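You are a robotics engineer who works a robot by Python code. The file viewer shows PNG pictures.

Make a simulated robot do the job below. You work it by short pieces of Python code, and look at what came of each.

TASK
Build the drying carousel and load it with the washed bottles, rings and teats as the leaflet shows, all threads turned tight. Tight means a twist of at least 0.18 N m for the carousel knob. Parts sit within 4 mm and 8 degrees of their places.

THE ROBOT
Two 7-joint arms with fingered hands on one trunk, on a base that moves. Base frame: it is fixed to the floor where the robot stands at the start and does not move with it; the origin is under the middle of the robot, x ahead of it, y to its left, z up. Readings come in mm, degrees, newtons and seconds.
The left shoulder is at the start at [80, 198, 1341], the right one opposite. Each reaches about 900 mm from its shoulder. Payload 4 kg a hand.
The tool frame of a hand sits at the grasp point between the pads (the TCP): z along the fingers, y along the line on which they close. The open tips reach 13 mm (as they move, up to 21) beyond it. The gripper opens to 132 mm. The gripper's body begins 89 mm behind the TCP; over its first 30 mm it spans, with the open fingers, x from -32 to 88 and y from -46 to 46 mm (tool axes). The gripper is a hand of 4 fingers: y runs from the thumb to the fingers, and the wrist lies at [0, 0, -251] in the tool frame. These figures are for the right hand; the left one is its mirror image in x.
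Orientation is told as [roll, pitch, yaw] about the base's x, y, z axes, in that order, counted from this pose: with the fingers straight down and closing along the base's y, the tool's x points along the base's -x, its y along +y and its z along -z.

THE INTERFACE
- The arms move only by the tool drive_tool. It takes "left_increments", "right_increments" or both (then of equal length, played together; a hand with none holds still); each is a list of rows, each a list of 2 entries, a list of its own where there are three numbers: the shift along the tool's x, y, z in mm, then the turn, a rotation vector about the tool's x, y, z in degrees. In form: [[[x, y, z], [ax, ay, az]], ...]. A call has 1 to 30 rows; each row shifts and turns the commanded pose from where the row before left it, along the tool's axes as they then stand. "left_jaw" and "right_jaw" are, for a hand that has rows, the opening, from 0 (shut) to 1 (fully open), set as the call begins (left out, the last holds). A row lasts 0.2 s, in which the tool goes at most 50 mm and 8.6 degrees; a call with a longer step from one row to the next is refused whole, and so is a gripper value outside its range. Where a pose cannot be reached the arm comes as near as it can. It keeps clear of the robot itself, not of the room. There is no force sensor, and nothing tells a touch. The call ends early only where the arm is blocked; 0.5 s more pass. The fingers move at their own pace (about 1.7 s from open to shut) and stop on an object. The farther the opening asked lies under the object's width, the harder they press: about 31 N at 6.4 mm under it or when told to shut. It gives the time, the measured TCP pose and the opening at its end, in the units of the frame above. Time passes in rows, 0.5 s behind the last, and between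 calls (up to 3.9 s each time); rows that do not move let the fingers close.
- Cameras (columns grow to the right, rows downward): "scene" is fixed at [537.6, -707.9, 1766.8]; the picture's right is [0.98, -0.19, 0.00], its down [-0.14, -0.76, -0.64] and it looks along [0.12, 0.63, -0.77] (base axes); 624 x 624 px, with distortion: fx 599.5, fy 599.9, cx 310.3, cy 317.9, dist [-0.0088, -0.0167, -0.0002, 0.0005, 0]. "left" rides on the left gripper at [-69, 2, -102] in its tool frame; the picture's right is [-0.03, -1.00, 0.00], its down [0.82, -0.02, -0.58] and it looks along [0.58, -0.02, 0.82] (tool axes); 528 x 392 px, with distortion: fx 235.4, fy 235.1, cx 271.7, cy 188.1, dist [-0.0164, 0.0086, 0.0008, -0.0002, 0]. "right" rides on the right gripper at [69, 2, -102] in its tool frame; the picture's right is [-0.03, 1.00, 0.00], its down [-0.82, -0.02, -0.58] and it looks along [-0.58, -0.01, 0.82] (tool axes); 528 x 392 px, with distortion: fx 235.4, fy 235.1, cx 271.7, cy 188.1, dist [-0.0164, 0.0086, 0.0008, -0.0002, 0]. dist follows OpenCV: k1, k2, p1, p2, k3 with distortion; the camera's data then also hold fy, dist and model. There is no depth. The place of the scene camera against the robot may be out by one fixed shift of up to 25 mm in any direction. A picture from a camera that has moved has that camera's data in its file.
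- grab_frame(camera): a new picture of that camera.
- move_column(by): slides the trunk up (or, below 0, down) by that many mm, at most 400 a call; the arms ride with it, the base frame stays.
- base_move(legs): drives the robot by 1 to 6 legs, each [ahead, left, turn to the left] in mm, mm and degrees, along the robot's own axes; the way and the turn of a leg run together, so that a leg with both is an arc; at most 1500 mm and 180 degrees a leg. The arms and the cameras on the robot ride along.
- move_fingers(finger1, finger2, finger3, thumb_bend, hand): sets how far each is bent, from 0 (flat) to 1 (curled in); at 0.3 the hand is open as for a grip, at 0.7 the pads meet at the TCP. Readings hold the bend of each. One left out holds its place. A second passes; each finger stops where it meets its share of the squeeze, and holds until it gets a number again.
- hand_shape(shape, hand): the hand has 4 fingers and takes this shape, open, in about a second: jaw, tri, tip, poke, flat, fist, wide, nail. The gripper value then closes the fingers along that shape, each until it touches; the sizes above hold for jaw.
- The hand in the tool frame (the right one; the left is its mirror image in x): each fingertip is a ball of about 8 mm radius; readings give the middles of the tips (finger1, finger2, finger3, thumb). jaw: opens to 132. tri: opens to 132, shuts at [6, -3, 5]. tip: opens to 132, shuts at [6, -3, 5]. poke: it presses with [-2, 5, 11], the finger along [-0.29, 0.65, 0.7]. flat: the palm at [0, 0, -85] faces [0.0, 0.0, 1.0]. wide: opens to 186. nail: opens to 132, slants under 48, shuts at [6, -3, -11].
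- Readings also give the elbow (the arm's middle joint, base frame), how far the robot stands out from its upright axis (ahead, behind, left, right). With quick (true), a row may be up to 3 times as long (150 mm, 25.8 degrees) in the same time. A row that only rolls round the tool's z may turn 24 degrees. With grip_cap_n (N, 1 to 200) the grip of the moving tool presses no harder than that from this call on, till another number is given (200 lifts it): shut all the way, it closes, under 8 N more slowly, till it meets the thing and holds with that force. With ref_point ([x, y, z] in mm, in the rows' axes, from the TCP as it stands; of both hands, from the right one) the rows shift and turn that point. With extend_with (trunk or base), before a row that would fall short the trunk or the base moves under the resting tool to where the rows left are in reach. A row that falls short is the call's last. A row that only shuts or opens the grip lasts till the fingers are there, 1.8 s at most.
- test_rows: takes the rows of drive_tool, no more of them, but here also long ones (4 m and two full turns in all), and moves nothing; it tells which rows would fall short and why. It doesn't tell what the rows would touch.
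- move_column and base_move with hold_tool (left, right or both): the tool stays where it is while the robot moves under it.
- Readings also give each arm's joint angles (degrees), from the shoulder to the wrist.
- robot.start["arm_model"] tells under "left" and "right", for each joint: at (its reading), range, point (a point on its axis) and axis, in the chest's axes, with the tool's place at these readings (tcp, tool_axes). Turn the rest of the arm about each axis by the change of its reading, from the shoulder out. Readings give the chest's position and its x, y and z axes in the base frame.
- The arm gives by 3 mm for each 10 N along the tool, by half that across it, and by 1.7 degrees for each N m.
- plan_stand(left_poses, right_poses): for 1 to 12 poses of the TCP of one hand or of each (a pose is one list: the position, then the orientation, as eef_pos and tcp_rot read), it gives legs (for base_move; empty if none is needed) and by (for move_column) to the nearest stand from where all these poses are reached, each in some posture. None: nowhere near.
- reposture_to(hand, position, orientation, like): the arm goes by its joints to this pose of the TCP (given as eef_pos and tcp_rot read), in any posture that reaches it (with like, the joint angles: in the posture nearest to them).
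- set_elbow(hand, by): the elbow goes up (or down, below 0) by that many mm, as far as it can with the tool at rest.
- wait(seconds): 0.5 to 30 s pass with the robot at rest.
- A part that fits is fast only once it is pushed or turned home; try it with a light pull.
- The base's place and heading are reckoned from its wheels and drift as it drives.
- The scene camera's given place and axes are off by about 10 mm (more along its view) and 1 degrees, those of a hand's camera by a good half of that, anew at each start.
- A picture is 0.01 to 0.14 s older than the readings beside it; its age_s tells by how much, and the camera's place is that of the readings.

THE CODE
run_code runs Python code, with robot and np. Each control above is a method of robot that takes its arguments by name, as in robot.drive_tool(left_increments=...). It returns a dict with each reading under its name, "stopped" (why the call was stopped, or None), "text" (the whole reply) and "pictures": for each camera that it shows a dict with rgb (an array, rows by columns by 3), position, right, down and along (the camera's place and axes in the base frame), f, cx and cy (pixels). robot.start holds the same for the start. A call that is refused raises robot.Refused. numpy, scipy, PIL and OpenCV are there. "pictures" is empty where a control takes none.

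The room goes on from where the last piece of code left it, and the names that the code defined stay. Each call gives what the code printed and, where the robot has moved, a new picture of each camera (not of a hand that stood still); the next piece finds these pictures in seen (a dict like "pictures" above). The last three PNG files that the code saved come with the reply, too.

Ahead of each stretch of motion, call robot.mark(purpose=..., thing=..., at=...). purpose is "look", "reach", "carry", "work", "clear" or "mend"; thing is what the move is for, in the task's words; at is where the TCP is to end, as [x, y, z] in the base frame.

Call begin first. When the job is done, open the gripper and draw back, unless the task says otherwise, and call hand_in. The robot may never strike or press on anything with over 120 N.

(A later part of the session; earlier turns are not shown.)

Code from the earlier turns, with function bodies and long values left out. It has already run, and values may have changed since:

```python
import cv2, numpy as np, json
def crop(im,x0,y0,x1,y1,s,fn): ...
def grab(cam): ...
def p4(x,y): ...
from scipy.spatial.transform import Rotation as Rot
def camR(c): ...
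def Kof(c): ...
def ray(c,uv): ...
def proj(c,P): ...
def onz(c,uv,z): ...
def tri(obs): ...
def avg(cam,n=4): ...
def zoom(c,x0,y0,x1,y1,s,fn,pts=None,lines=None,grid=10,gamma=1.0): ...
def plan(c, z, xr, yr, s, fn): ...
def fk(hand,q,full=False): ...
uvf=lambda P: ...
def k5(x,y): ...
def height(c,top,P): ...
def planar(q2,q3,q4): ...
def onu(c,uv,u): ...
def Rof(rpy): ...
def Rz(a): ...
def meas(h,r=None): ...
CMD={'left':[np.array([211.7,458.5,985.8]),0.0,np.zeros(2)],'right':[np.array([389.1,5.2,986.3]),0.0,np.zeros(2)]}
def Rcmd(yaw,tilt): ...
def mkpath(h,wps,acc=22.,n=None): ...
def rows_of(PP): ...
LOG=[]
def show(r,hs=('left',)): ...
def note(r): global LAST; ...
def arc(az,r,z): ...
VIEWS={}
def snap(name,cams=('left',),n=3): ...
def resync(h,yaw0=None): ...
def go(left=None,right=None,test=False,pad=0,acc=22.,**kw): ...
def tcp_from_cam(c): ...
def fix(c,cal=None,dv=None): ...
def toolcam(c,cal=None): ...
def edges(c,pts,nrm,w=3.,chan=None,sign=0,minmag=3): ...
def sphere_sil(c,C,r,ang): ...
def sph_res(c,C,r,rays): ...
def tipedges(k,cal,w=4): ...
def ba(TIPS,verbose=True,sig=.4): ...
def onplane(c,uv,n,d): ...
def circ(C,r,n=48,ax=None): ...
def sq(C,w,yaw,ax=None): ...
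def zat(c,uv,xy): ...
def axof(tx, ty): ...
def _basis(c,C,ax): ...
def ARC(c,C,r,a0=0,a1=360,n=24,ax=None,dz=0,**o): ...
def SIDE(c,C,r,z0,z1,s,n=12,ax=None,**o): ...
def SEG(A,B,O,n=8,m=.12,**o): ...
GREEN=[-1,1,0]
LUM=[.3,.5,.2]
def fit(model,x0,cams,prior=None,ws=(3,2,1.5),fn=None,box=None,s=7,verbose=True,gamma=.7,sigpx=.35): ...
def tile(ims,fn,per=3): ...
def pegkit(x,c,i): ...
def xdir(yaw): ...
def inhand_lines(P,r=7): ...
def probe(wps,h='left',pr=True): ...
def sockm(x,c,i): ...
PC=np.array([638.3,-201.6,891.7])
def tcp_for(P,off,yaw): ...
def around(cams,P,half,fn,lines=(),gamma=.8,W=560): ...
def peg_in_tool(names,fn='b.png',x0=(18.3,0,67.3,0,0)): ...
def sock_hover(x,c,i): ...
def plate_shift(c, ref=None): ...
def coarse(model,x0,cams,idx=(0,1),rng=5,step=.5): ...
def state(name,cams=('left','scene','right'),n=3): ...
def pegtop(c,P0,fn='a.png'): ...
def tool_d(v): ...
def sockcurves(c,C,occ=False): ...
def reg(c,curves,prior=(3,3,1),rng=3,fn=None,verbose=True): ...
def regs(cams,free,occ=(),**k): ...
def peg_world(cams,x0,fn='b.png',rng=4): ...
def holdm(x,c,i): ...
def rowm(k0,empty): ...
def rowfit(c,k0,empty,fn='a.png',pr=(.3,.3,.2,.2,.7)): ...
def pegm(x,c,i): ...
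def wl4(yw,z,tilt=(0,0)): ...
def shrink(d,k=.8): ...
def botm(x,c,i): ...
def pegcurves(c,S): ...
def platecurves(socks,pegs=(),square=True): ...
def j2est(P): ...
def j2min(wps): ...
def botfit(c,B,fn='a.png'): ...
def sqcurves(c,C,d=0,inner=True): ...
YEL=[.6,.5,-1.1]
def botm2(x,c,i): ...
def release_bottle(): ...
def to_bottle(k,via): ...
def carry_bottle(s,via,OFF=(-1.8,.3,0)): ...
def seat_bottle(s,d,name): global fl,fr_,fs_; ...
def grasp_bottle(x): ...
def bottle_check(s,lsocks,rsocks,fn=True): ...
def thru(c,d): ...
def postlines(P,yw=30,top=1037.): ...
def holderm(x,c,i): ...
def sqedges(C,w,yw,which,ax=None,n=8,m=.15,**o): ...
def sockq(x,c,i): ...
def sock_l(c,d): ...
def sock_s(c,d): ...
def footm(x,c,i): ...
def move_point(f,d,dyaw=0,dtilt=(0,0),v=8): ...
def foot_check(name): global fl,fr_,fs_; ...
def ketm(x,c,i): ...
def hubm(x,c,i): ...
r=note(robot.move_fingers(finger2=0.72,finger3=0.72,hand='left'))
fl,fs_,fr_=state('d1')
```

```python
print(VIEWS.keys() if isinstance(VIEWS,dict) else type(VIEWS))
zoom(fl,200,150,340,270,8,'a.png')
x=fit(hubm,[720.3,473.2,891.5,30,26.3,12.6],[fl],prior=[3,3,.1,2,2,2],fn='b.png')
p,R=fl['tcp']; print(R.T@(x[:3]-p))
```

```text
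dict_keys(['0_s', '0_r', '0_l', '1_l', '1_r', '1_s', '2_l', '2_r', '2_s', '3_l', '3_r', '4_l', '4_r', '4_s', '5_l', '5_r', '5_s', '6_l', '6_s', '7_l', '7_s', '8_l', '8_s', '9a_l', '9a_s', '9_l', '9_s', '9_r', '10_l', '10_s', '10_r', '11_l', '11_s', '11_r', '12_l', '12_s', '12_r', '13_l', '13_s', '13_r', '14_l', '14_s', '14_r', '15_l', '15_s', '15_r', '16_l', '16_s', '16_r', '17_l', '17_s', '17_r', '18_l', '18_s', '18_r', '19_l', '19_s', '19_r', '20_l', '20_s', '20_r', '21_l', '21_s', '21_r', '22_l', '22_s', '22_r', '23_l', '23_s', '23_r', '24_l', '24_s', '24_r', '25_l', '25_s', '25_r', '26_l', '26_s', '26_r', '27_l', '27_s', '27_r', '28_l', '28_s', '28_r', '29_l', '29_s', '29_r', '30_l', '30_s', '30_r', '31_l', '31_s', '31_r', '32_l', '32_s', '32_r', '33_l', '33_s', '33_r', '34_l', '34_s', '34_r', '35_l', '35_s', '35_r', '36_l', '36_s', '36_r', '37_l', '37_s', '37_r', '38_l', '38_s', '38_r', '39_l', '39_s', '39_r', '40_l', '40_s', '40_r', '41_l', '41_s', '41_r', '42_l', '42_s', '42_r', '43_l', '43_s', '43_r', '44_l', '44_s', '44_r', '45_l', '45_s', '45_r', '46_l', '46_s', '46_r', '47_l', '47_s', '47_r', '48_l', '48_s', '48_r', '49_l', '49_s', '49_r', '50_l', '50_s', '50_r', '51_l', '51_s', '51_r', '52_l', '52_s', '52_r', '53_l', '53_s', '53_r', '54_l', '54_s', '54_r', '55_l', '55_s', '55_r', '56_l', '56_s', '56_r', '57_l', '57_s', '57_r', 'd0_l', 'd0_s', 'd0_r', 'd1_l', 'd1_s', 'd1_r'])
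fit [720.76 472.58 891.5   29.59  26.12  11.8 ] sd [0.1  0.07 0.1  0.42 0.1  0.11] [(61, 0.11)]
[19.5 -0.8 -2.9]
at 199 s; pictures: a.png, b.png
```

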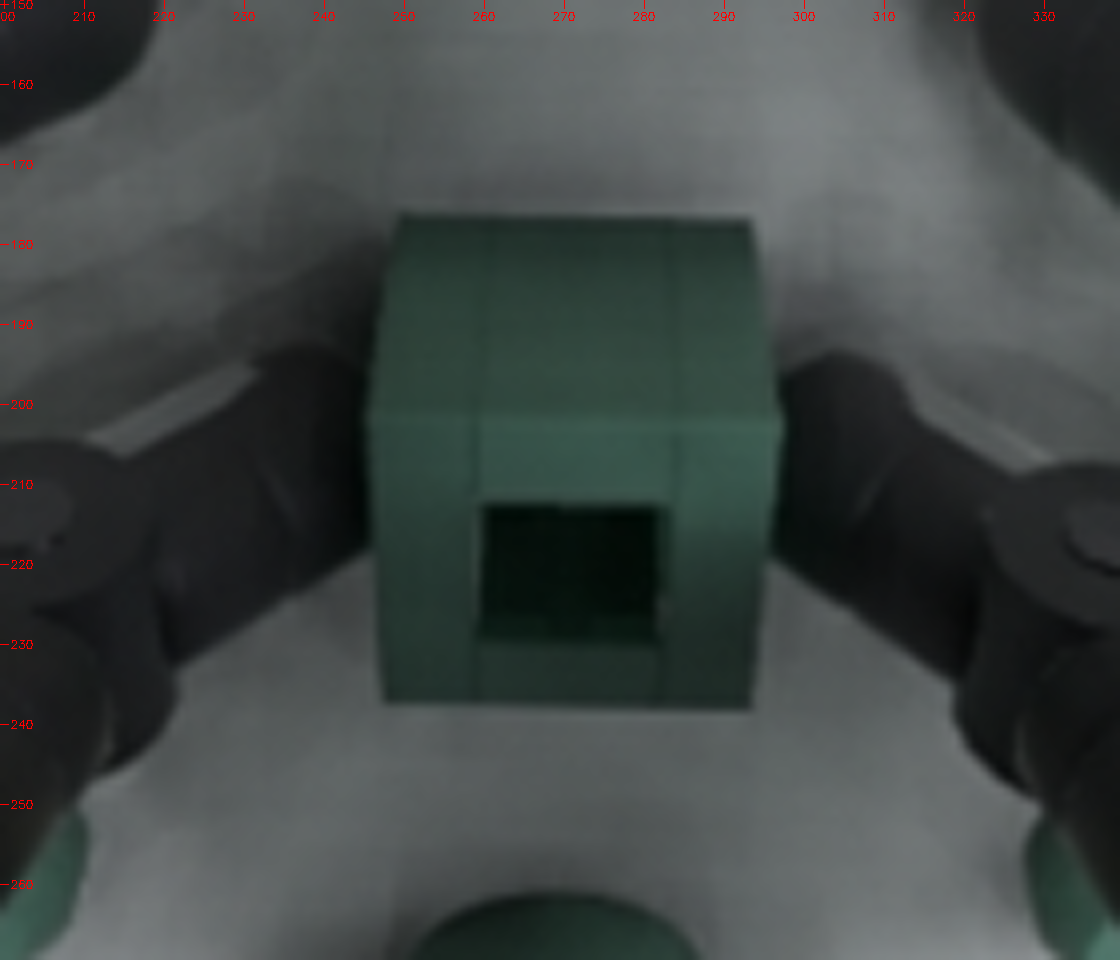

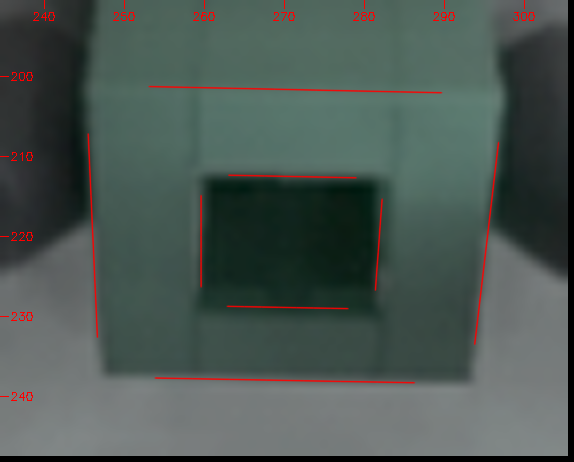

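```python
print(LUM,GREEN,YEL)
fl0=fix(VIEWS['d0_l'])
def disclines(C,yw,ax=None,rb=76,hL=28.5,hS=14,rL=10.,rS=8,R=106,hub=27.5):
    # C = centre of bottom face
    C=np.array(C,float); L=[circ(C+[0,0,4],R),sq(C+[0,0,hub],26,yw),sq(C+[0,0,4],26,yw)]
    for k in range(8):
        a=np.radians(yw+45*k); P=C+rb*np.array([np.cos(a),np.sin(a),0])
        L+= [circ(P+[0,0,hL],rL),circ(P+[0,0,4],14)] if k%2==0 else [circ(P+[0,0,hS],rS),circ(P+[0,0,4],10)]
    return L
L=disclines([720.6,472.8,864],29.8)
zoom(fl,60,0,480,330,3,'a.png',lines=[proj(fl,l) for l in L],grid=20)
zoom(fl0,80,0,460,300,3,'b.png',lines=[proj(fl0,l) for l in L],grid=20)
```

```text
[0.3, 0.5, 0.2] [-1, 1, 0] [0.6, 0.5, -1.1]
at 199 s; pictures: a.png, b.png
```

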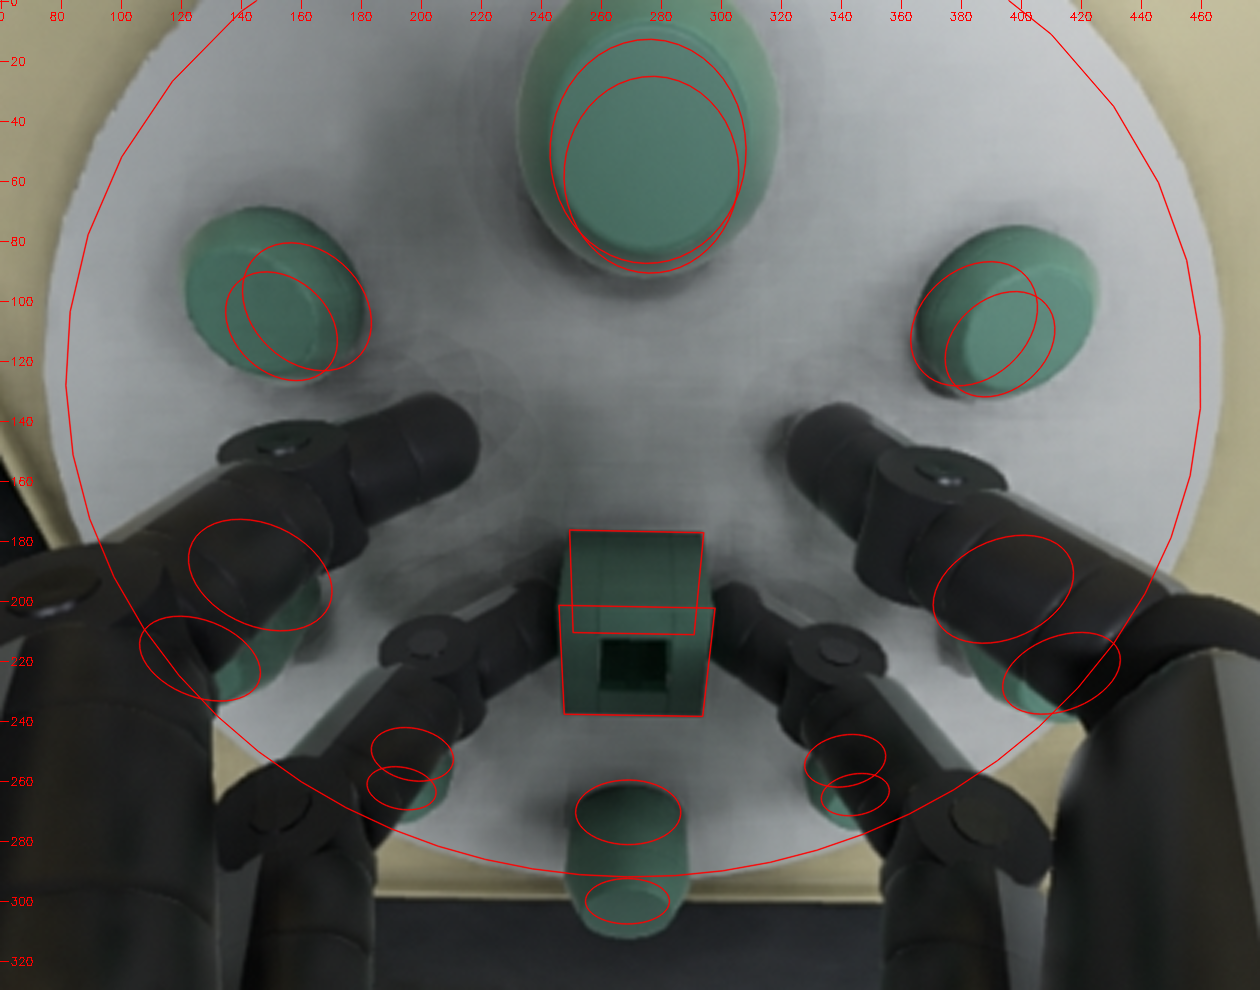

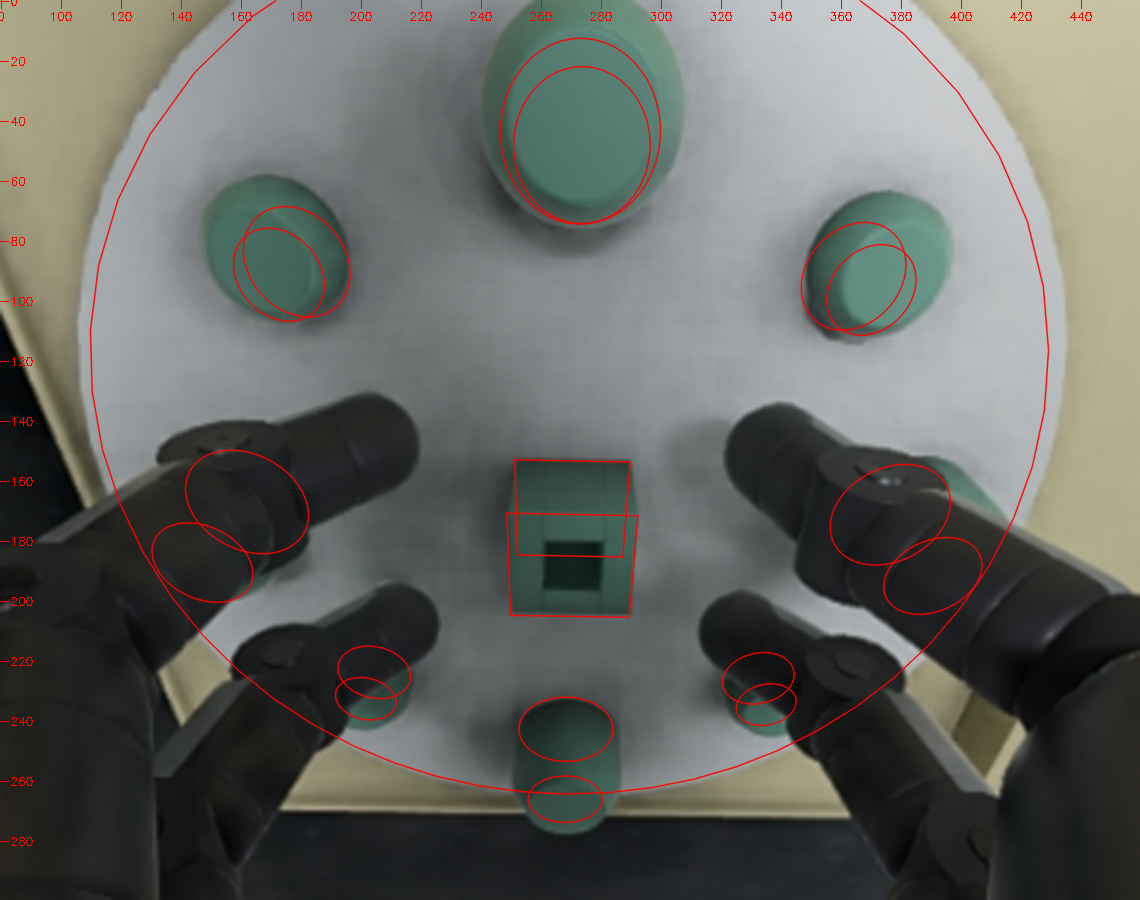

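```python
def disclines(C,yw,ax=None,rb=80,hL=28.5,hS=15,rL=11.,rS=8.5,R=110,hub=27.5,RL=16,RS=12,t=4):
    C=np.array(C,float); A=np.eye(3) if ax is None else ax
    L=[circ(C+A@[0,0,t],R,96,ax),sq(C+A@[0,0,hub],26,yw,ax),sq(C+A@[0,0,t],26,yw,ax)]
    for k in range(8):
        a=np.radians(yw+45*k); P=C+A@(rb*np.array([np.cos(a),np.sin(a),0]))
        L+= [circ(P+A@[0,0,hL],rL,48,ax),circ(P+A@[0,0,t],RL,48,ax)] if k%2==0 else [circ(P+A@[0,0,hS],rS,48,ax),circ(P+A@[0,0,t],RS,48,ax)]
    return L
L=disclines([720.6,472.8,864],29.8)
zoom(fl,60,0,480,330,3,'a.png',lines=[proj(fl,l) for l in L],grid=20,gamma=.8)
zoom(fl,200,0,440,140,5,'b.png',grid=20,gamma=.8)
f57=fix(VIEWS['56_l']); print(f57['position'])
zoom(f57,0,0,528,392,2,'c.png',lines=[proj(f57,l) for l in L],grid=20,gamma=.8)
```

```text
[ 560.7 -226.  1095.4]
at 199 s; pictures: a.png, b.png, c.png
```

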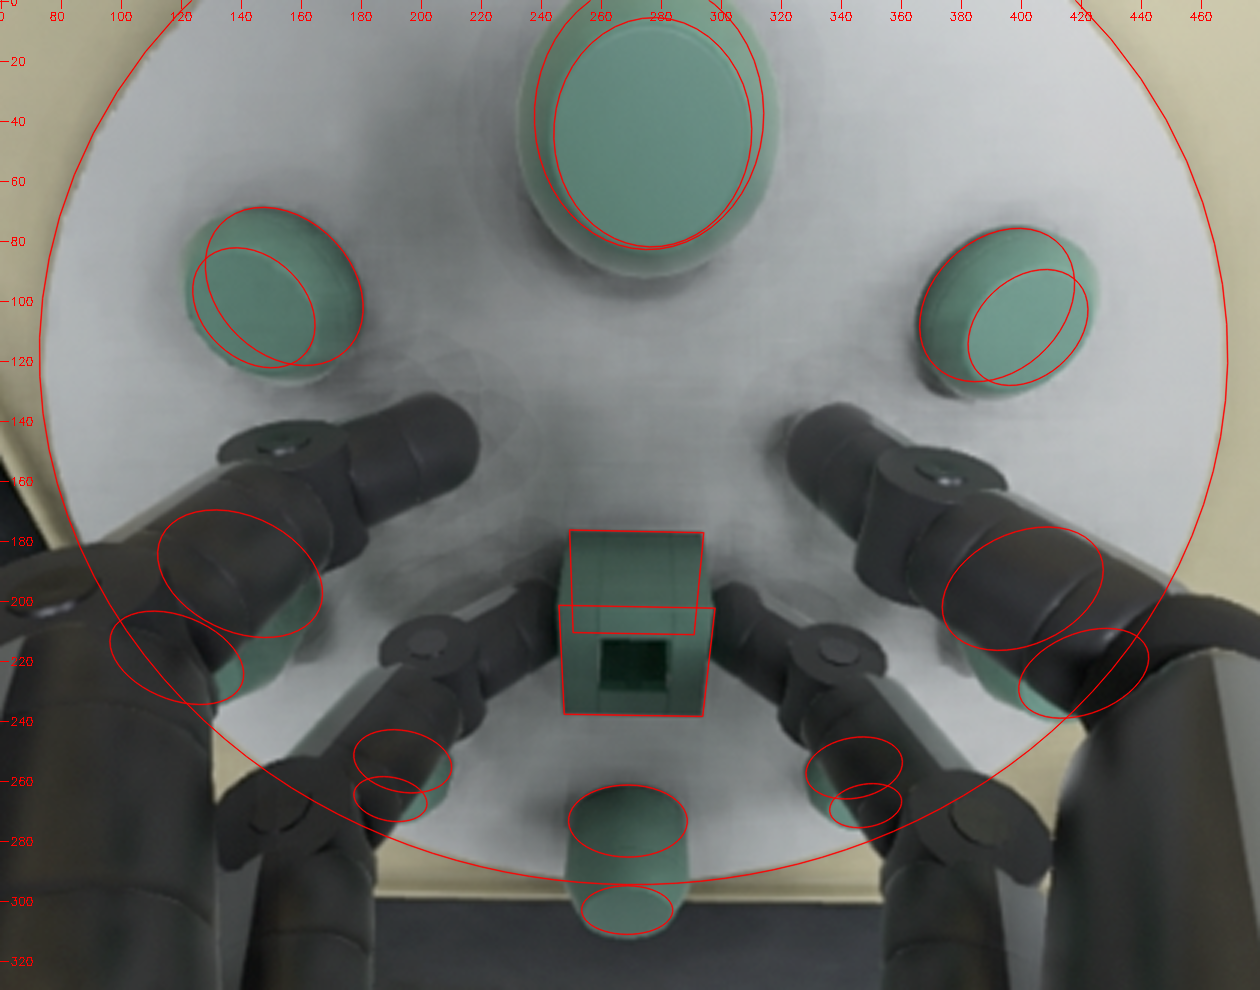

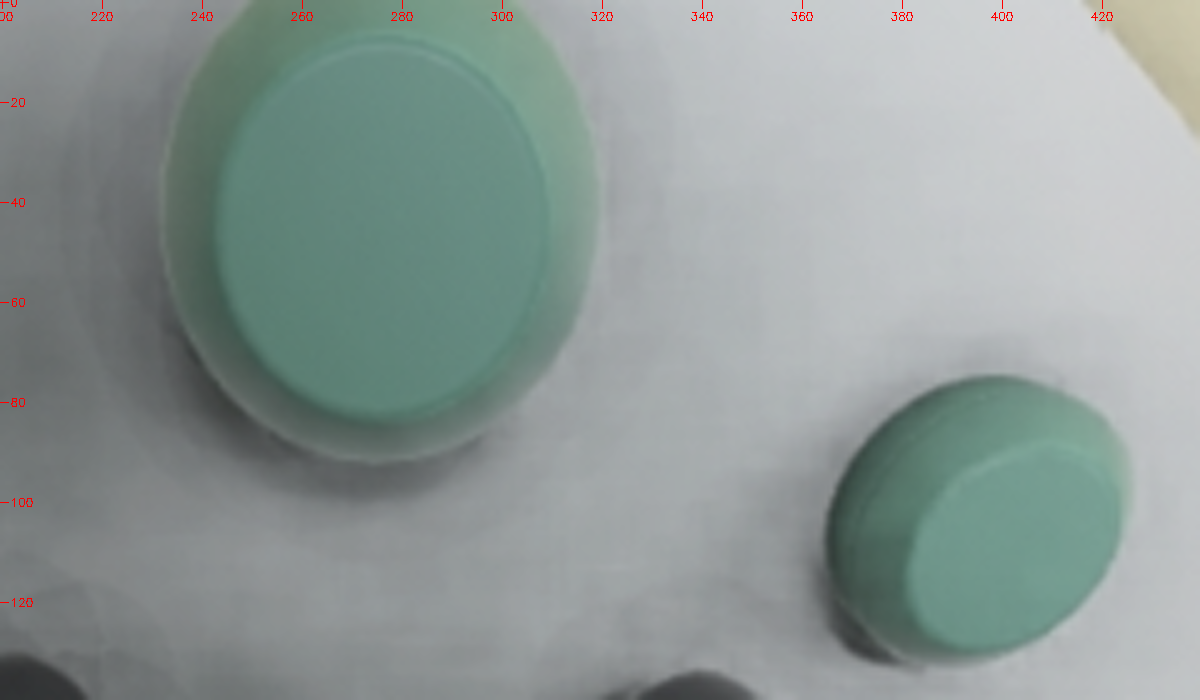

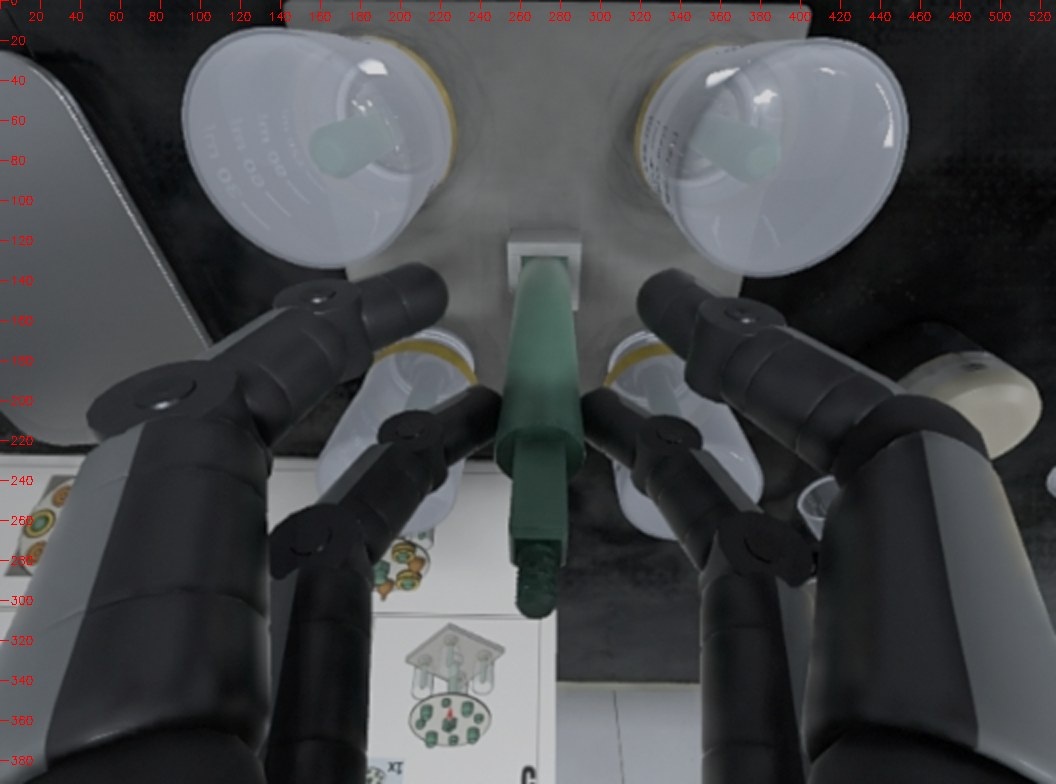

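```python
DG=dict(R=109.6,rb=80.,hL=28.5,hS=15.,rL=11.,rS=8.5,hub=27.5,t=4.,RL=15.5,RS=12.)
def discm(x,c,i,G=DG):
    # x: hub-top centre, yaw, tilt x, tilt y
    ax=Rot.from_rotvec([x[4],x[5],0],degrees=True).as_matrix(); T=np.array(x[:3]); C=T-ax[:,2]*G['hub']; out=[]
    out+=sqedges(T,26.1,x[3],range(4),ax=ax,mag=3)
    out.append(ARC(c,C,G['R'],0,360,90,ax=ax,dz=G['t'],minin=70,mag=8))
    for k in range(8):
        a=np.radians(x[3]+45*k); P=C+ax@(G['rb']*np.array([np.cos(a),np.sin(a),0]))
        if k==4: out.append(ARC(c,P,G['rL'],0,360,24,ax=ax,dz=G['hL'],mag=2,w=1.5))
        if k in(3,5): out.append(ARC(c,P,G['RS'],-70,70,12,ax=ax,dz=G['t'],chan=GREEN,sign=-1,mag=5))
        if k==0: out.append(ARC(c,P,G['RL'],-60,60,12,ax=ax,dz=G['t'],chan=GREEN,sign=-1,mag=4))
    return out
x=fit(discm,[720.7,472.6,891.5,29.8,0,0],[fl],prior=[3,3,3,2,3,3],ws=(2.5,1.5),fn='a.png')
x0=fit(discm,[720.7,472.6,891.5,29.8,0,0],[fl0],prior=[3,3,3,2,3,3],ws=(2.5,1.5))
p,R=fl['tcp']; print(R.T@(x[:3]-p))
off=np.array([19.5,-.8,-2.9])
T1=tcp_for([638.3,-201.6,1090],off,-162.5); print(T1)
wps=[dict(d=[0,0,25],v=10,r=10),dict(p=[695,440,1010],v=30,r=50),dict(p=[680,300,1020],v=38,r=60),dict(p=[655,140,1050],v=38,r=60),dict(p=[635,-40,1090],yaw=-162.5,v=38,r=60),dict(p=T1+[0,0,0],v=30)]
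print(j2min(wps)); PP=go(left=wps,test=True); print(PP['left'].round(0))
```

```text
fit [720.93 472.67 890.99  29.97   0.08   0.25] sd [0.05 0.06 0.05 0.05 0.05 0.04] [(116, 0.23)]
fit [720.67 473.08 890.15  29.92   0.11   0.31] sd [0.05 0.07 0.07 0.06 0.06 0.05] [(126, 0.22)]
[19.7 -0.8 -2.4]
[ 619.9 -208.2 1087.1]
(np.float64(-39.5), array([ 650.,   95., 1060.]))
25 rows; every row is in reach
left fingertips at the last pose, as now bent (base frame): [[609.0, -244.0, 1083.0], [639.0, -220.0, 1081.0], [628.0, -184.0, 1081.0], [589.0, -183.0, 1083.0]]
[[ 706.  462.  884. -150.    0.    0.]
 [ 706.  462.  893. -150.    0.    0.]
 [ 706.  462.  904. -150.    0.    0.]
 [ 704.  458.  926. -150.    0.    0.]
 [ 701.  452.  955. -150.    0.    0.]
 [ 698.  443.  983. -150.    0.    0.]
 [ 693.  420. 1006. -150.    0.    0.]
 [ 689.  386. 1014. -150.    0.    0.]
 [ 685.  349. 1017. -150.    0.    0.]
 [ 681.  312. 1020. -150.    0.    0.]
 [ 676.  276. 1025. -150.    0.    0.]
 [ 671.  239. 1031. -150.    0.    0.]
 [ 665.  203. 1038. -150.    0.    0.]
 [ 659.  167. 1045. -150.    0.    0.]
 [ 654.  131. 1052. -151.    0.    0.]
 [ 650.   95. 1060. -153.    0.    0.]
 [ 646.   59. 1068. -156.    0.    0.]
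 [ 642.   23. 1076. -158.    0.    0.]
 [ 638.  -13. 1083. -160.    0.    0.]
 [ 635.  -46. 1087. -162.    0.    0.]
 [ 632.  -78. 1089. -162.    0.    0.]
 [ 629. -108. 1089. -162.    0.    0.]
 [ 626. -137. 1088. -162.    0.    0.]
 [ 624. -166. 1088. -162.    0.    0.]
 [ 621. -195. 1087. -162.    0.    0.]
 [ 620. -208. 1087. -162.    0.    0.]]
at 199 s; pictures: scene, a.png
```

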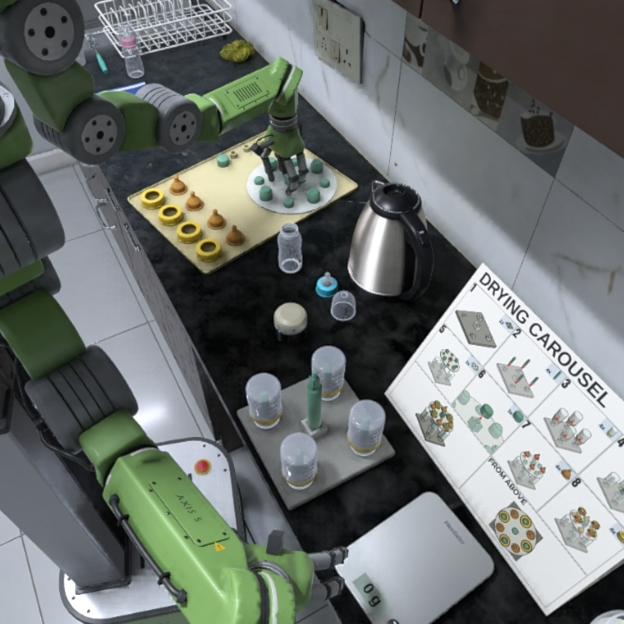

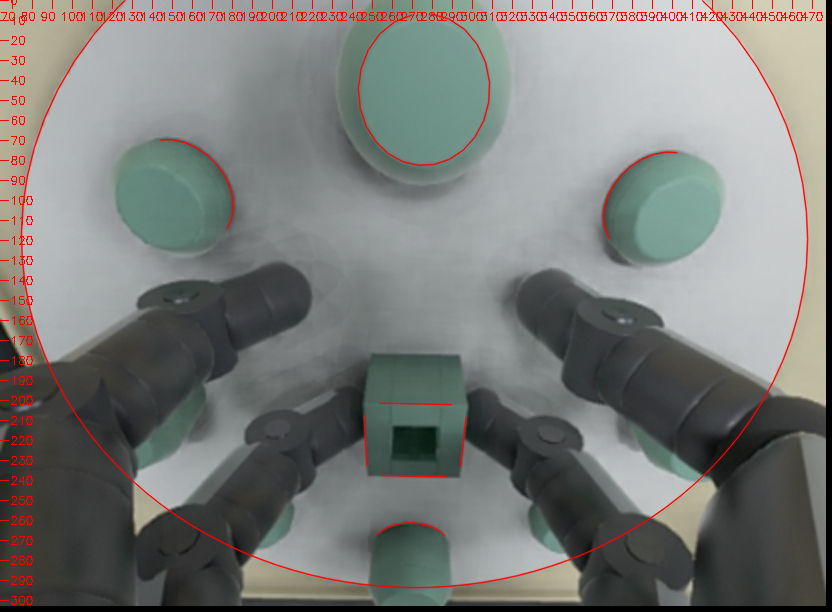

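```python
for z in (980,1000,1020,1040,1060,1085):
    print(z,[ (y,round(float(j2est(np.array([[x,y,z]]))[0][0]),1)) for x,y in ((680,300),(665,220),(655,140),(655,80),(650,40),(645,0),(640,-40),(630,-80))])
# history of j2 readings with folded arm
for r in LOG:
    if 'left_joint angles' in r and r['left_joint angles'][1]<-30: print(r['time'],r['left_eef_pos'],r['left_joint angles'],r['robot x, y, heading'],r['stopped'])
```

```text
980 [(300, -11.0), (220, -22.6), (140, -27.6), (80, -25.1), (40, -23.1), (0, -19.8), (-40, -15.2), (-80, -10.7)]
1000 [(300, -14.0), (220, -25.6), (140, -30.6), (80, -28.1), (40, -26.1), (0, -22.8), (-40, -18.2), (-80, -13.7)]
1020 [(300, -17.0), (220, -28.6), (140, -33.6), (80, -31.1), (40, -29.1), (0, -25.8), (-40, -21.2), (-80, -16.7)]
1040 [(300, -20.0), (220, -31.6), (140, -36.6), (80, -34.1), (40, -32.1), (0, -28.8), (-40, -24.2), (-80, -19.7)]
1060 [(300, -23.0), (220, -34.6), (140, -39.6), (80, -37.1), (40, -35.1), (0, -31.8), (-40, -27.2), (-80, -22.7)]
1085 [(300, -26.8), (220, -38.4), (140, -43.3), (80, -40.8), (40, -38.9), (0, -35.6), (-40, -30.9), (-80, -26.4)]
3.1 [183.4, 494.0, 994.3] [70.8, -47.4, 96.2, 68.8, 107.1, 162.3, 61.3] [-1.0, 2.3, -0.0] None
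5.7 [150.2, 530.6, 973.0] [78.0, -39.4, 92.6, 62.1, 113.7, 155.0, -10.6] [-1.0, 2.3, -0.0] None
7.2 [150.4, 530.2, 1048.3] [78.0, -38.6, 91.0, 63.2, 112.9, 155.9, -11.3] [-1.0, 2.3, -0.0] None
10.5 [488.6, 489.4, 1048.2] [78.2, -38.7, 91.0, 63.4, 113.1, 155.9, -11.3] [339.9, -40.6, -0.1] None
22.0 [714.9, 271.2, 1000.9] [20.5, -38.5, 77.3, 77.7, 111.5, 156.9, -26.7] [339.8, -40.7, -0.1] stopped in row 14 (left hand): the arm was blocked (arm near the robot's body); the commanded pose is now the measured one
23.9 [714.6, 271.0, 1000.4] [20.6, -38.7, 76.8, 77.3, 114.4, 153.7, -23.9] [339.8, -40.6, -0.1] None
25.2 [715.3, 270.6, 1000.3] [20.6, -37.2, 71.3, 78.5, 119.9, 147.0, -18.3] [339.8, -40.6, -0.1] None
94.6 [661.2, -39.7, 1002.9] [-38.5, -37.1, 67.6, 81.6, 120.8, 146.8, 9.3] [339.8, -40.6, -0.1] None
97.0 [567.0, -39.2, 1004.1] [-38.6, -37.1, 67.5, 81.7, 120.7, 146.7, 9.4] [243.9, -41.3, 0.4] None
99.5 [626.9, 199.9, 1003.1] [9.4, -40.9, 72.9, 79.8, 121.9, 146.4, -38.1] [244.2, -41.4, 0.4] stopped in row 9 (right hand): the arm was blocked; the commanded pose is now the measured one
at 199 s; pictures: none, as the robot has not moved
```

```python
robot.mark(purpose='carry',thing='disc',at=[620,-208,1087])
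go(left=[dict(d=[0,0,22],v=10,r=10),dict(p=[700,450,975],v=30,r=40),dict(p=[692,400,1008],v=30)])
fl,fs_,fr_=state('d2')
def disc_in_hand(fl,off,fn='a.png',dy=0):
    p,R=fl['tcp']; yw=CMD['left'][1]+180+dy
    x=fit(discm,np.r_[p+R@off,yw,0,0],[fl],prior=[3,3,3,2,5,5],ws=(4,2.5,1.5),fn=fn)
    o=R.T@(x[:3]-p); print('hub top in tool',o); return x,o
x,o=disc_in_hand(fl,np.array([19.7,-.8,-2.4]))
```

```text
7 rows; left t 200.5 pos [ 688.7  401.  1011. ] rot [-0.2, 0.3, -150.2] err [-3.3  1.   3. ] [ 0.3 -0.2 -0.2] w 49.0 q [33.7, -11.9, 75.9, 39.3, 133.3, 129.4, 39.2] elb [431.4, 227.8, 1227.4]
  chest [246.1, -42.6, 1431.9] stopped None
rest tcp [ 689.8  400.6 1011.4] err [-2.2  0.6  3.4] [ 0.3 -0.2 -0.3]
fit [ 706.82  410.79 1013.39   29.94    0.69    1.15] sd [0.05 0.05 0.05 0.05 0.04 0.05] [(117, 0.18)]
hub top in tool [19.8 -0.4 -1.9]
at 200 s; pictures: scene, left, a.png
```

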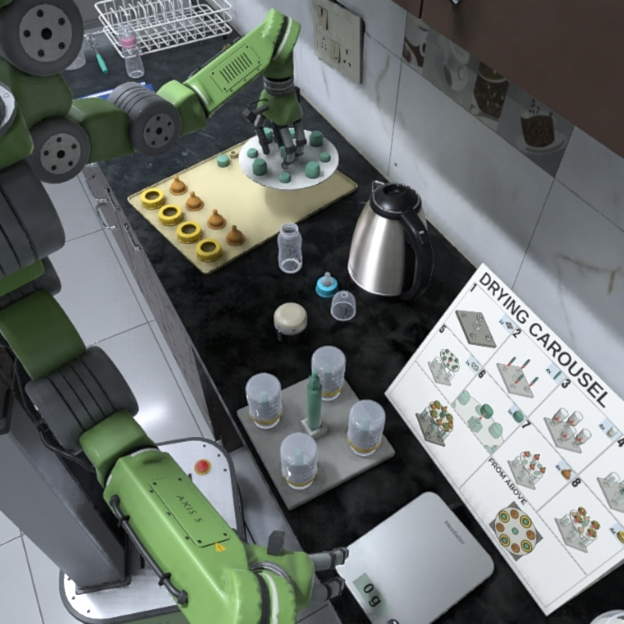

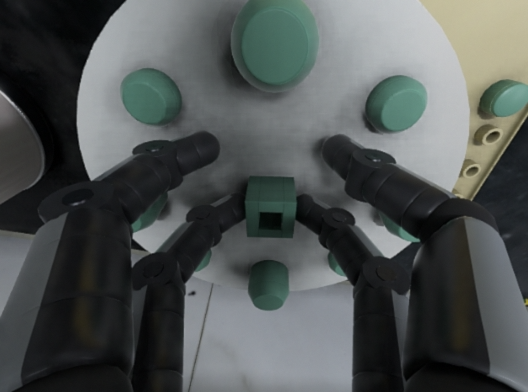

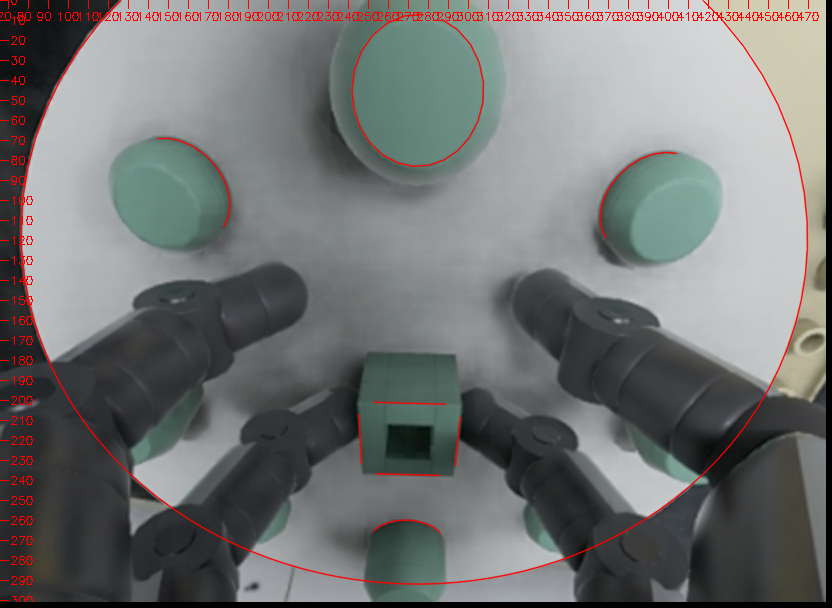

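```python
offD=o.copy()
T1=tcp_for([638.3,-201.6,1088],offD,-162.5); print(T1)
wps=[dict(p=[676,280,1006],v=38,r=60),dict(p=[652,160,1005],v=36,r=50),dict(p=[648,80,1010],v=36,r=40),dict(p=[634,-50,1085],yaw=-162.5,v=36,r=40),dict(p=T1,v=30)]
print(j2min(wps)); PP=mkpath('left',wps)
cen=np.array([q[:3]+Rcmd(q[3],[0,0])@offD for q in PP]); print(np.c_[cen.round(0),(np.hypot(cen[:,0]-863.6,cen[:,1]-140)-180).round(0),(np.hypot(cen[:,0]-638.3,cen[:,1]+201.6)-110).round(0)])
assert j2min(wps)[0]>-35
go(left=wps)
fl,fs_,fr_=state('d3')
x,o=disc_in_hand(fl,offD)
```

```text
[ 619.5 -208.  1086.1]
(np.float64(-32.8), array([ 649.,  107., 1009.]))
[[ 709.  410. 1010.  131.  506.]
 [ 707.  396. 1010.  120.  492.]
 [ 703.  363. 1009.   95.  458.]
 [ 698.  327. 1009.   70.  422.]
 [ 692.  291. 1008.   48.  385.]
 [ 686.  256. 1008.   32.  350.]
 [ 679.  221. 1007.   22.  315.]
 [ 673.  187. 1007.   16.  280.]
 [ 669.  152. 1008.   15.  245.]
 [ 666.  118. 1011.   19.  210.]
 [ 664.   83. 1019.   27.  176.]
 [ 661.   51. 1034.   41.  144.]
 [ 659.   20. 1051.   57.  113.]
 [ 656.  -11. 1069.   77.   82.]
 [ 653.  -42. 1081.   99.   50.]
 [ 650.  -73. 1087.  122.   19.]
 [ 647. -102. 1087.  145.  -10.]
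 [ 645. -131. 1088.  168.  -39.]
 [ 642. -160. 1088.  193.  -68.]
 [ 640. -188. 1088.  218.  -97.]
 [ 638. -202. 1088.  229. -110.]]
20 rows; left t 206.0 pos [ 617.2 -208.  1087.9] rot [-0.1, -0.2, -162.6] err [-2.3 -0.   1.8] [ 0.   0.2 -0.1] w 48.4 q [-51.2, -1.0, 75.7, 38.1, 119.9, 147.9, 98.5] elb [427.3, 23.6, 1257.0]
  chest [246.3, -44.4, 1433.6] stopped None
rest tcp [ 615.7 -207.1 1086.2] err [-3.8  0.8  0.1] [ 0.1  0.  -0.1]
fit [ 635.35 -200.76 1087.6    17.3     0.54    2.21] sd [0.06 0.05 0.07 0.07 0.05 0.07] [(99, 0.24)]
hub top in tool [20.6 -0.2 -1.4]
at 206 s; pictures: scene, left, a.png
```

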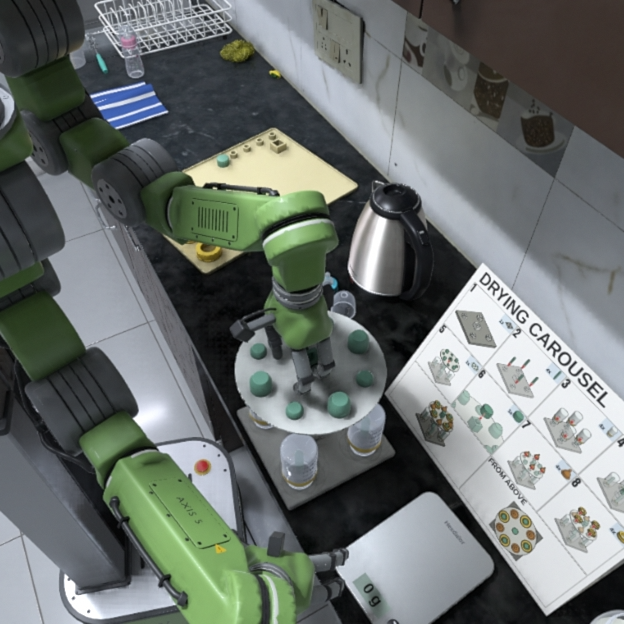

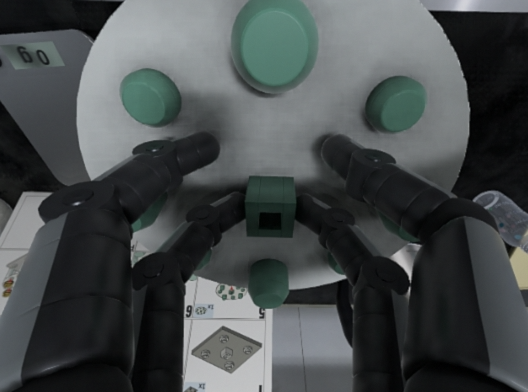

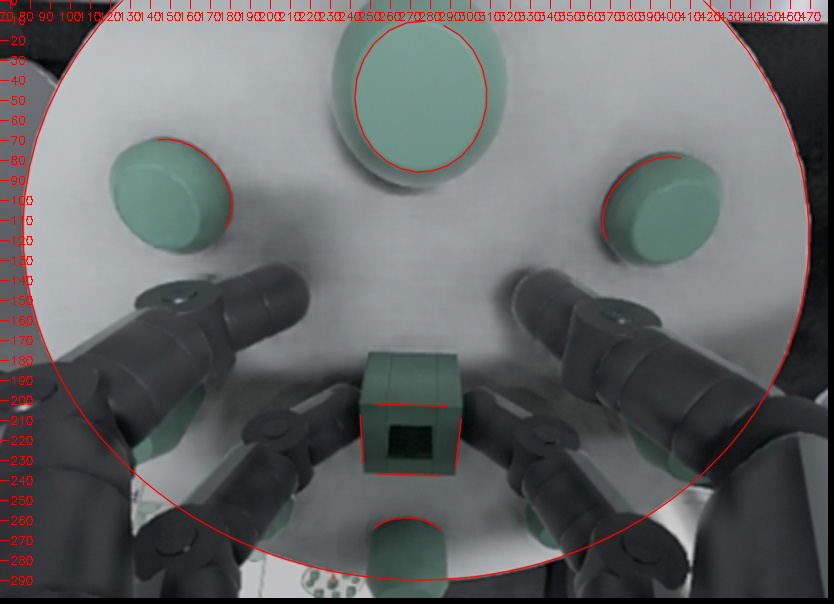

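```python
def dl(x,G=DG):
    ax=Rot.from_rotvec([x[4],x[5],0],degrees=True).as_matrix(); C=np.array(x[:3])-ax[:,2]*G['hub']
    return disclines(C,x[3],ax,R=G['R'],RL=G['RL'])+[circ(C,G['R'],96,ax),sq(C,12.6,x[3],ax)]
PL=postlines(PC,17.4,1049.5)[2:5]
zoom(fr_,170,250,380,350,6,'a.png',gamma=.8)
zoom(fr_,170,250,380,350,6,'b.png',lines=[proj(fr_,l) for l in dl(x)+PL],gamma=.8)
zoom(fs_,220,290,410,500,5,'c.png',lines=[proj(fs_,l) for l in dl(x)],gamma=.8)
```

```text
at 206 s; pictures: a.png, b.png, c.png
```

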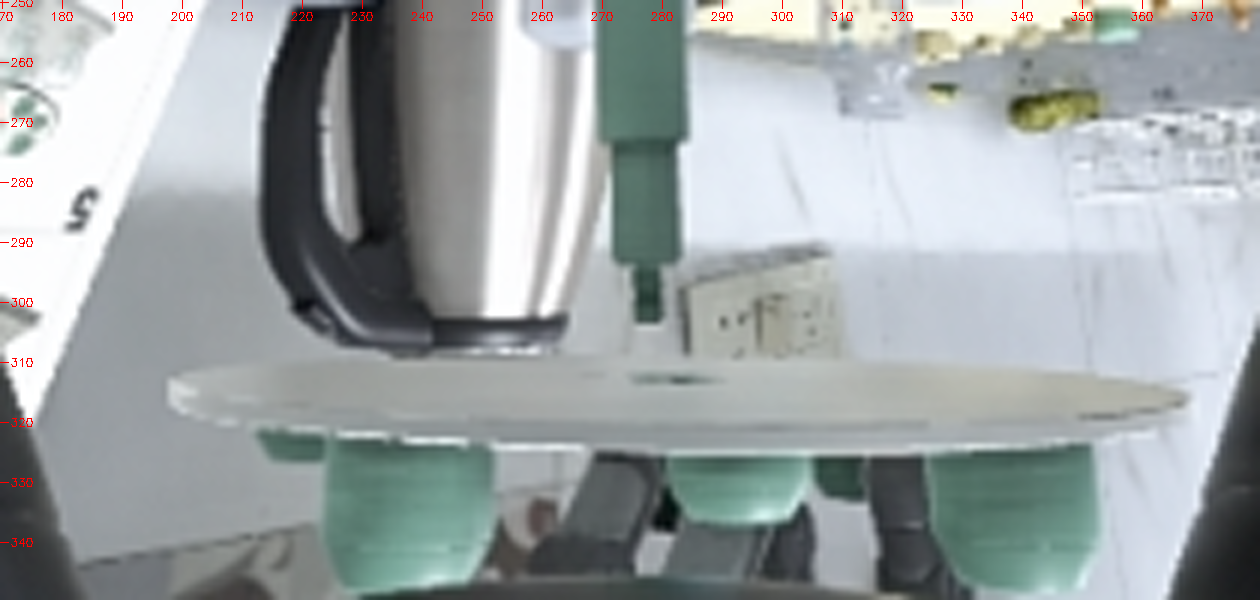

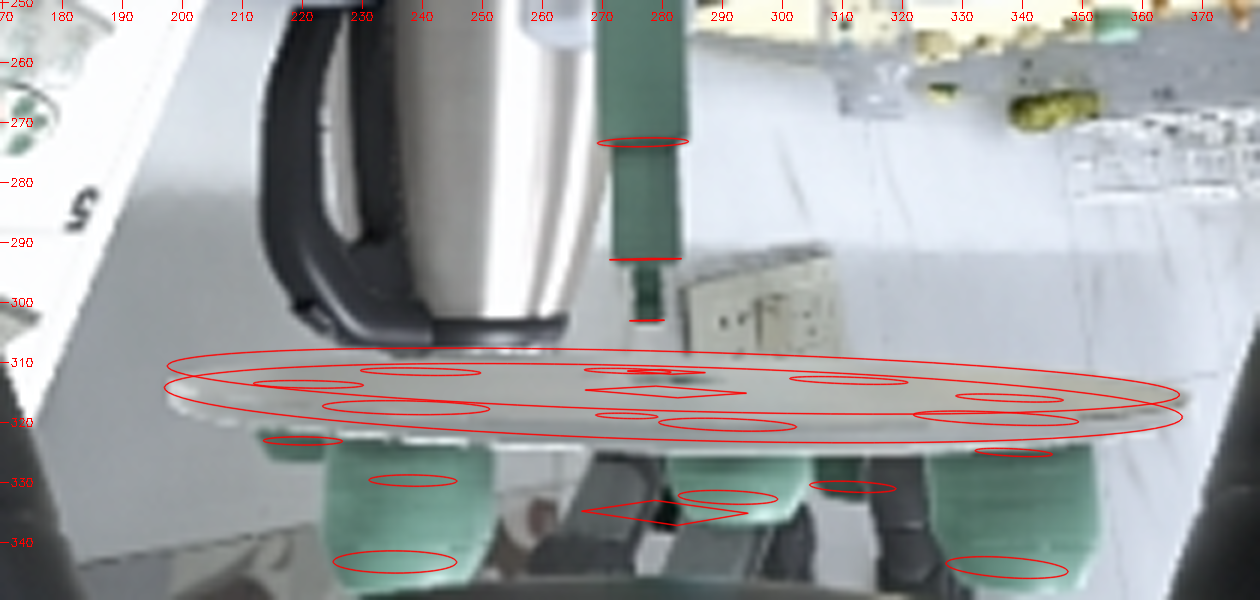

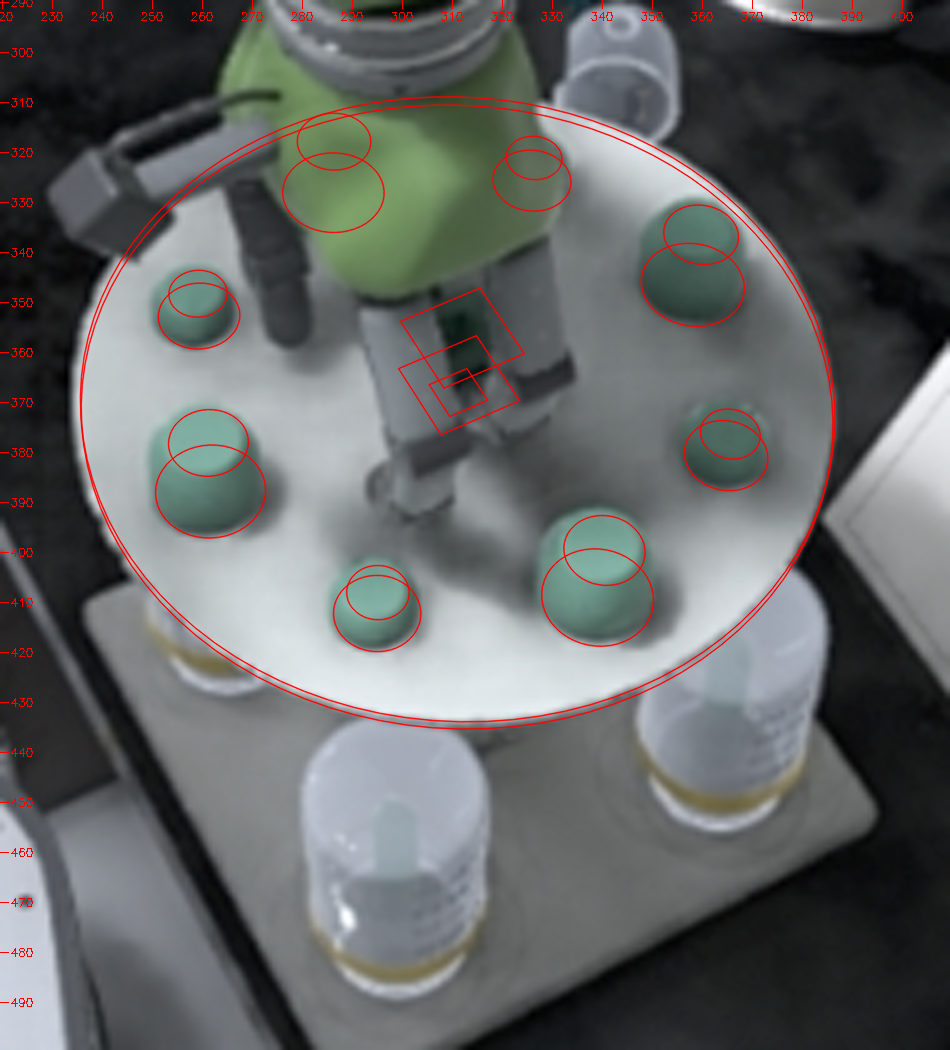

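```python
fs2=fix(VIEWS['d2_s']); fr2=fix(VIEWS['d2_r']); print(fr2['position'],fr_['position'])
def postm(x,c,i):
    P=np.array([x[0],x[1],x[2]]); out=[]   # P = shoulder centre
    for s in(-1,1):
        out.append(SIDE(c,P,11,-30 if c['cam']=='right' else -60,-3,s,14,chan=GREEN,sign=-1,mag=3))
        if c['cam']=='right': out.append(SIDE(c,P,3.4,28,37,s,6,chan=LUM,sign=1,mag=8))
    if c['cam']=='right':
        out.append(ARC(c,P,3.4,150,210,3,dz=39,chan=LUM,sign=1,mag=8)); out[-1]['O']=np.tile([0,0,1.],(3,1))
        e=np.cross([0,0,1.],(c['position']-P)); e/=np.linalg.norm(e)
        q=sq(P,12,17.4)[:4]; d=(q-P)@e
        for k,sg in((d.argmax(),1),(d.argmin(),-1)): out.append(SEG(q[k]+[0,0,2],q[k]+[0,0,24],e*sg,8,chan=GREEN,sign=-1,mag=3))
    else:
        out.append(ARC(c,P,3.6,110,250,6,dz=39,chan=GREEN,sign=-1,mag=3))
    return out
xp=fit(postm,[638.3,-201.6,1010.5],[fs2,fr_],prior=[4,4,4],ws=(2,1.3),fn='a.png')
def discm2(x,c,i):
    G=dict(DG); s=x[6]; G['R']*=s; G['rb']*=s; G['t']=x[7]
    ax=Rot.from_rotvec([x[4],x[5],0],degrees=True).as_matrix(); T=np.array(x[:3]); C=T-ax[:,2]*G['hub']; out=[]
    if c['cam']=='left':
        x2=np.r_[x[:3]+x[8:11],x[3:6]]; G['t']=4; return discm(x2,c,i,G)
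    if c['cam']=='scene':
        out+=[ARC(c,C,G['R'],-85,85,50,ax=ax,dz=0,chan=LUM,sign=-1,mag=10),ARC(c,C,G['R'],95,158,20,ax=ax,dz=G['t'],chan=LUM,sign=-1,mag=10),ARC(c,C,G['R'],245,265,8,ax=ax,dz=G['t'],chan=LUM,sign=-1,mag=10)]
        for k in (0,3,4,5,6,7):
            a=np.radians(x[3]+45*k); P=C+ax@(G['rb']*np.array([np.cos(a),np.sin(a),0])); r=G['RL'] if k%2==0 else G['RS']
            out.append(ARC(c,P,r,-80,80,10,ax=ax,dz=G['t'],chan=GREEN,sign=-1,mag=3))
    else:
        for k in (4,5,6):
            a=np.radians(x[3]+45*k); P=C+ax@(G['rb']*np.array([np.cos(a),np.sin(a),0])); r=G['RL'] if k%2==0 else G['RS']
            for sg in(-1,1): out.append(SIDE(c,P,r,9,20 if k%2==0 else 11,sg,6 if k%2==0 else 2,ax=ax,chan=GREEN,sign=-1,mag=3))
        out.append(ARC(c,C,G['R'],-60,60,30,ax=ax,dz=G['t'],mag=5,w=1.5))
        out.append(ARC(c,C,G['R'],95,265,30,ax=ax,dz=0,chan=LUM,sign=1,mag=5,w=1.5))
    return out
xd=fit(discm2,np.r_[x+[-1,0,1.5,0,0,-.5],1,5,0,0,0],[fs_,fr_],prior=[4,4,4,1,2,2,.02,1,.01,.01,.01],ws=(2.5,1.5,1.2),fn='b.png')
def hole(xd):
    ax=Rot.from_rotvec([xd[4],xd[5],0],degrees=True).as_matrix(); return xd[:3]-ax[:,2]*DG['hub']
print('hole',hole(xd),'post',xp,'left est',hole(x))
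```

```text
[ 511.6 -540.8 1043.8] [ 510.  -540.5 1043.7]
fit [ 638.03 -201.93 1011.21] sd [0.15 0.4  0.25] [(34, 0.21), (59, 0.21)]
fit [ 633.91 -198.85 1089.52   17.38   -0.19    1.68    1.01    3.27    0.      0.      0.  ] sd [0.12 0.15 0.18 0.13 0.11 0.07 0.   0.31 0.01 0.01 0.01] [(128, 0.24), (73, 0.23)]
hole [ 633.1 -198.9 1062. ] post [ 638.  -201.9 1011.2] left est [ 634.3 -200.5 1060.1]
at 206 s; pictures: a.png, b.png
```

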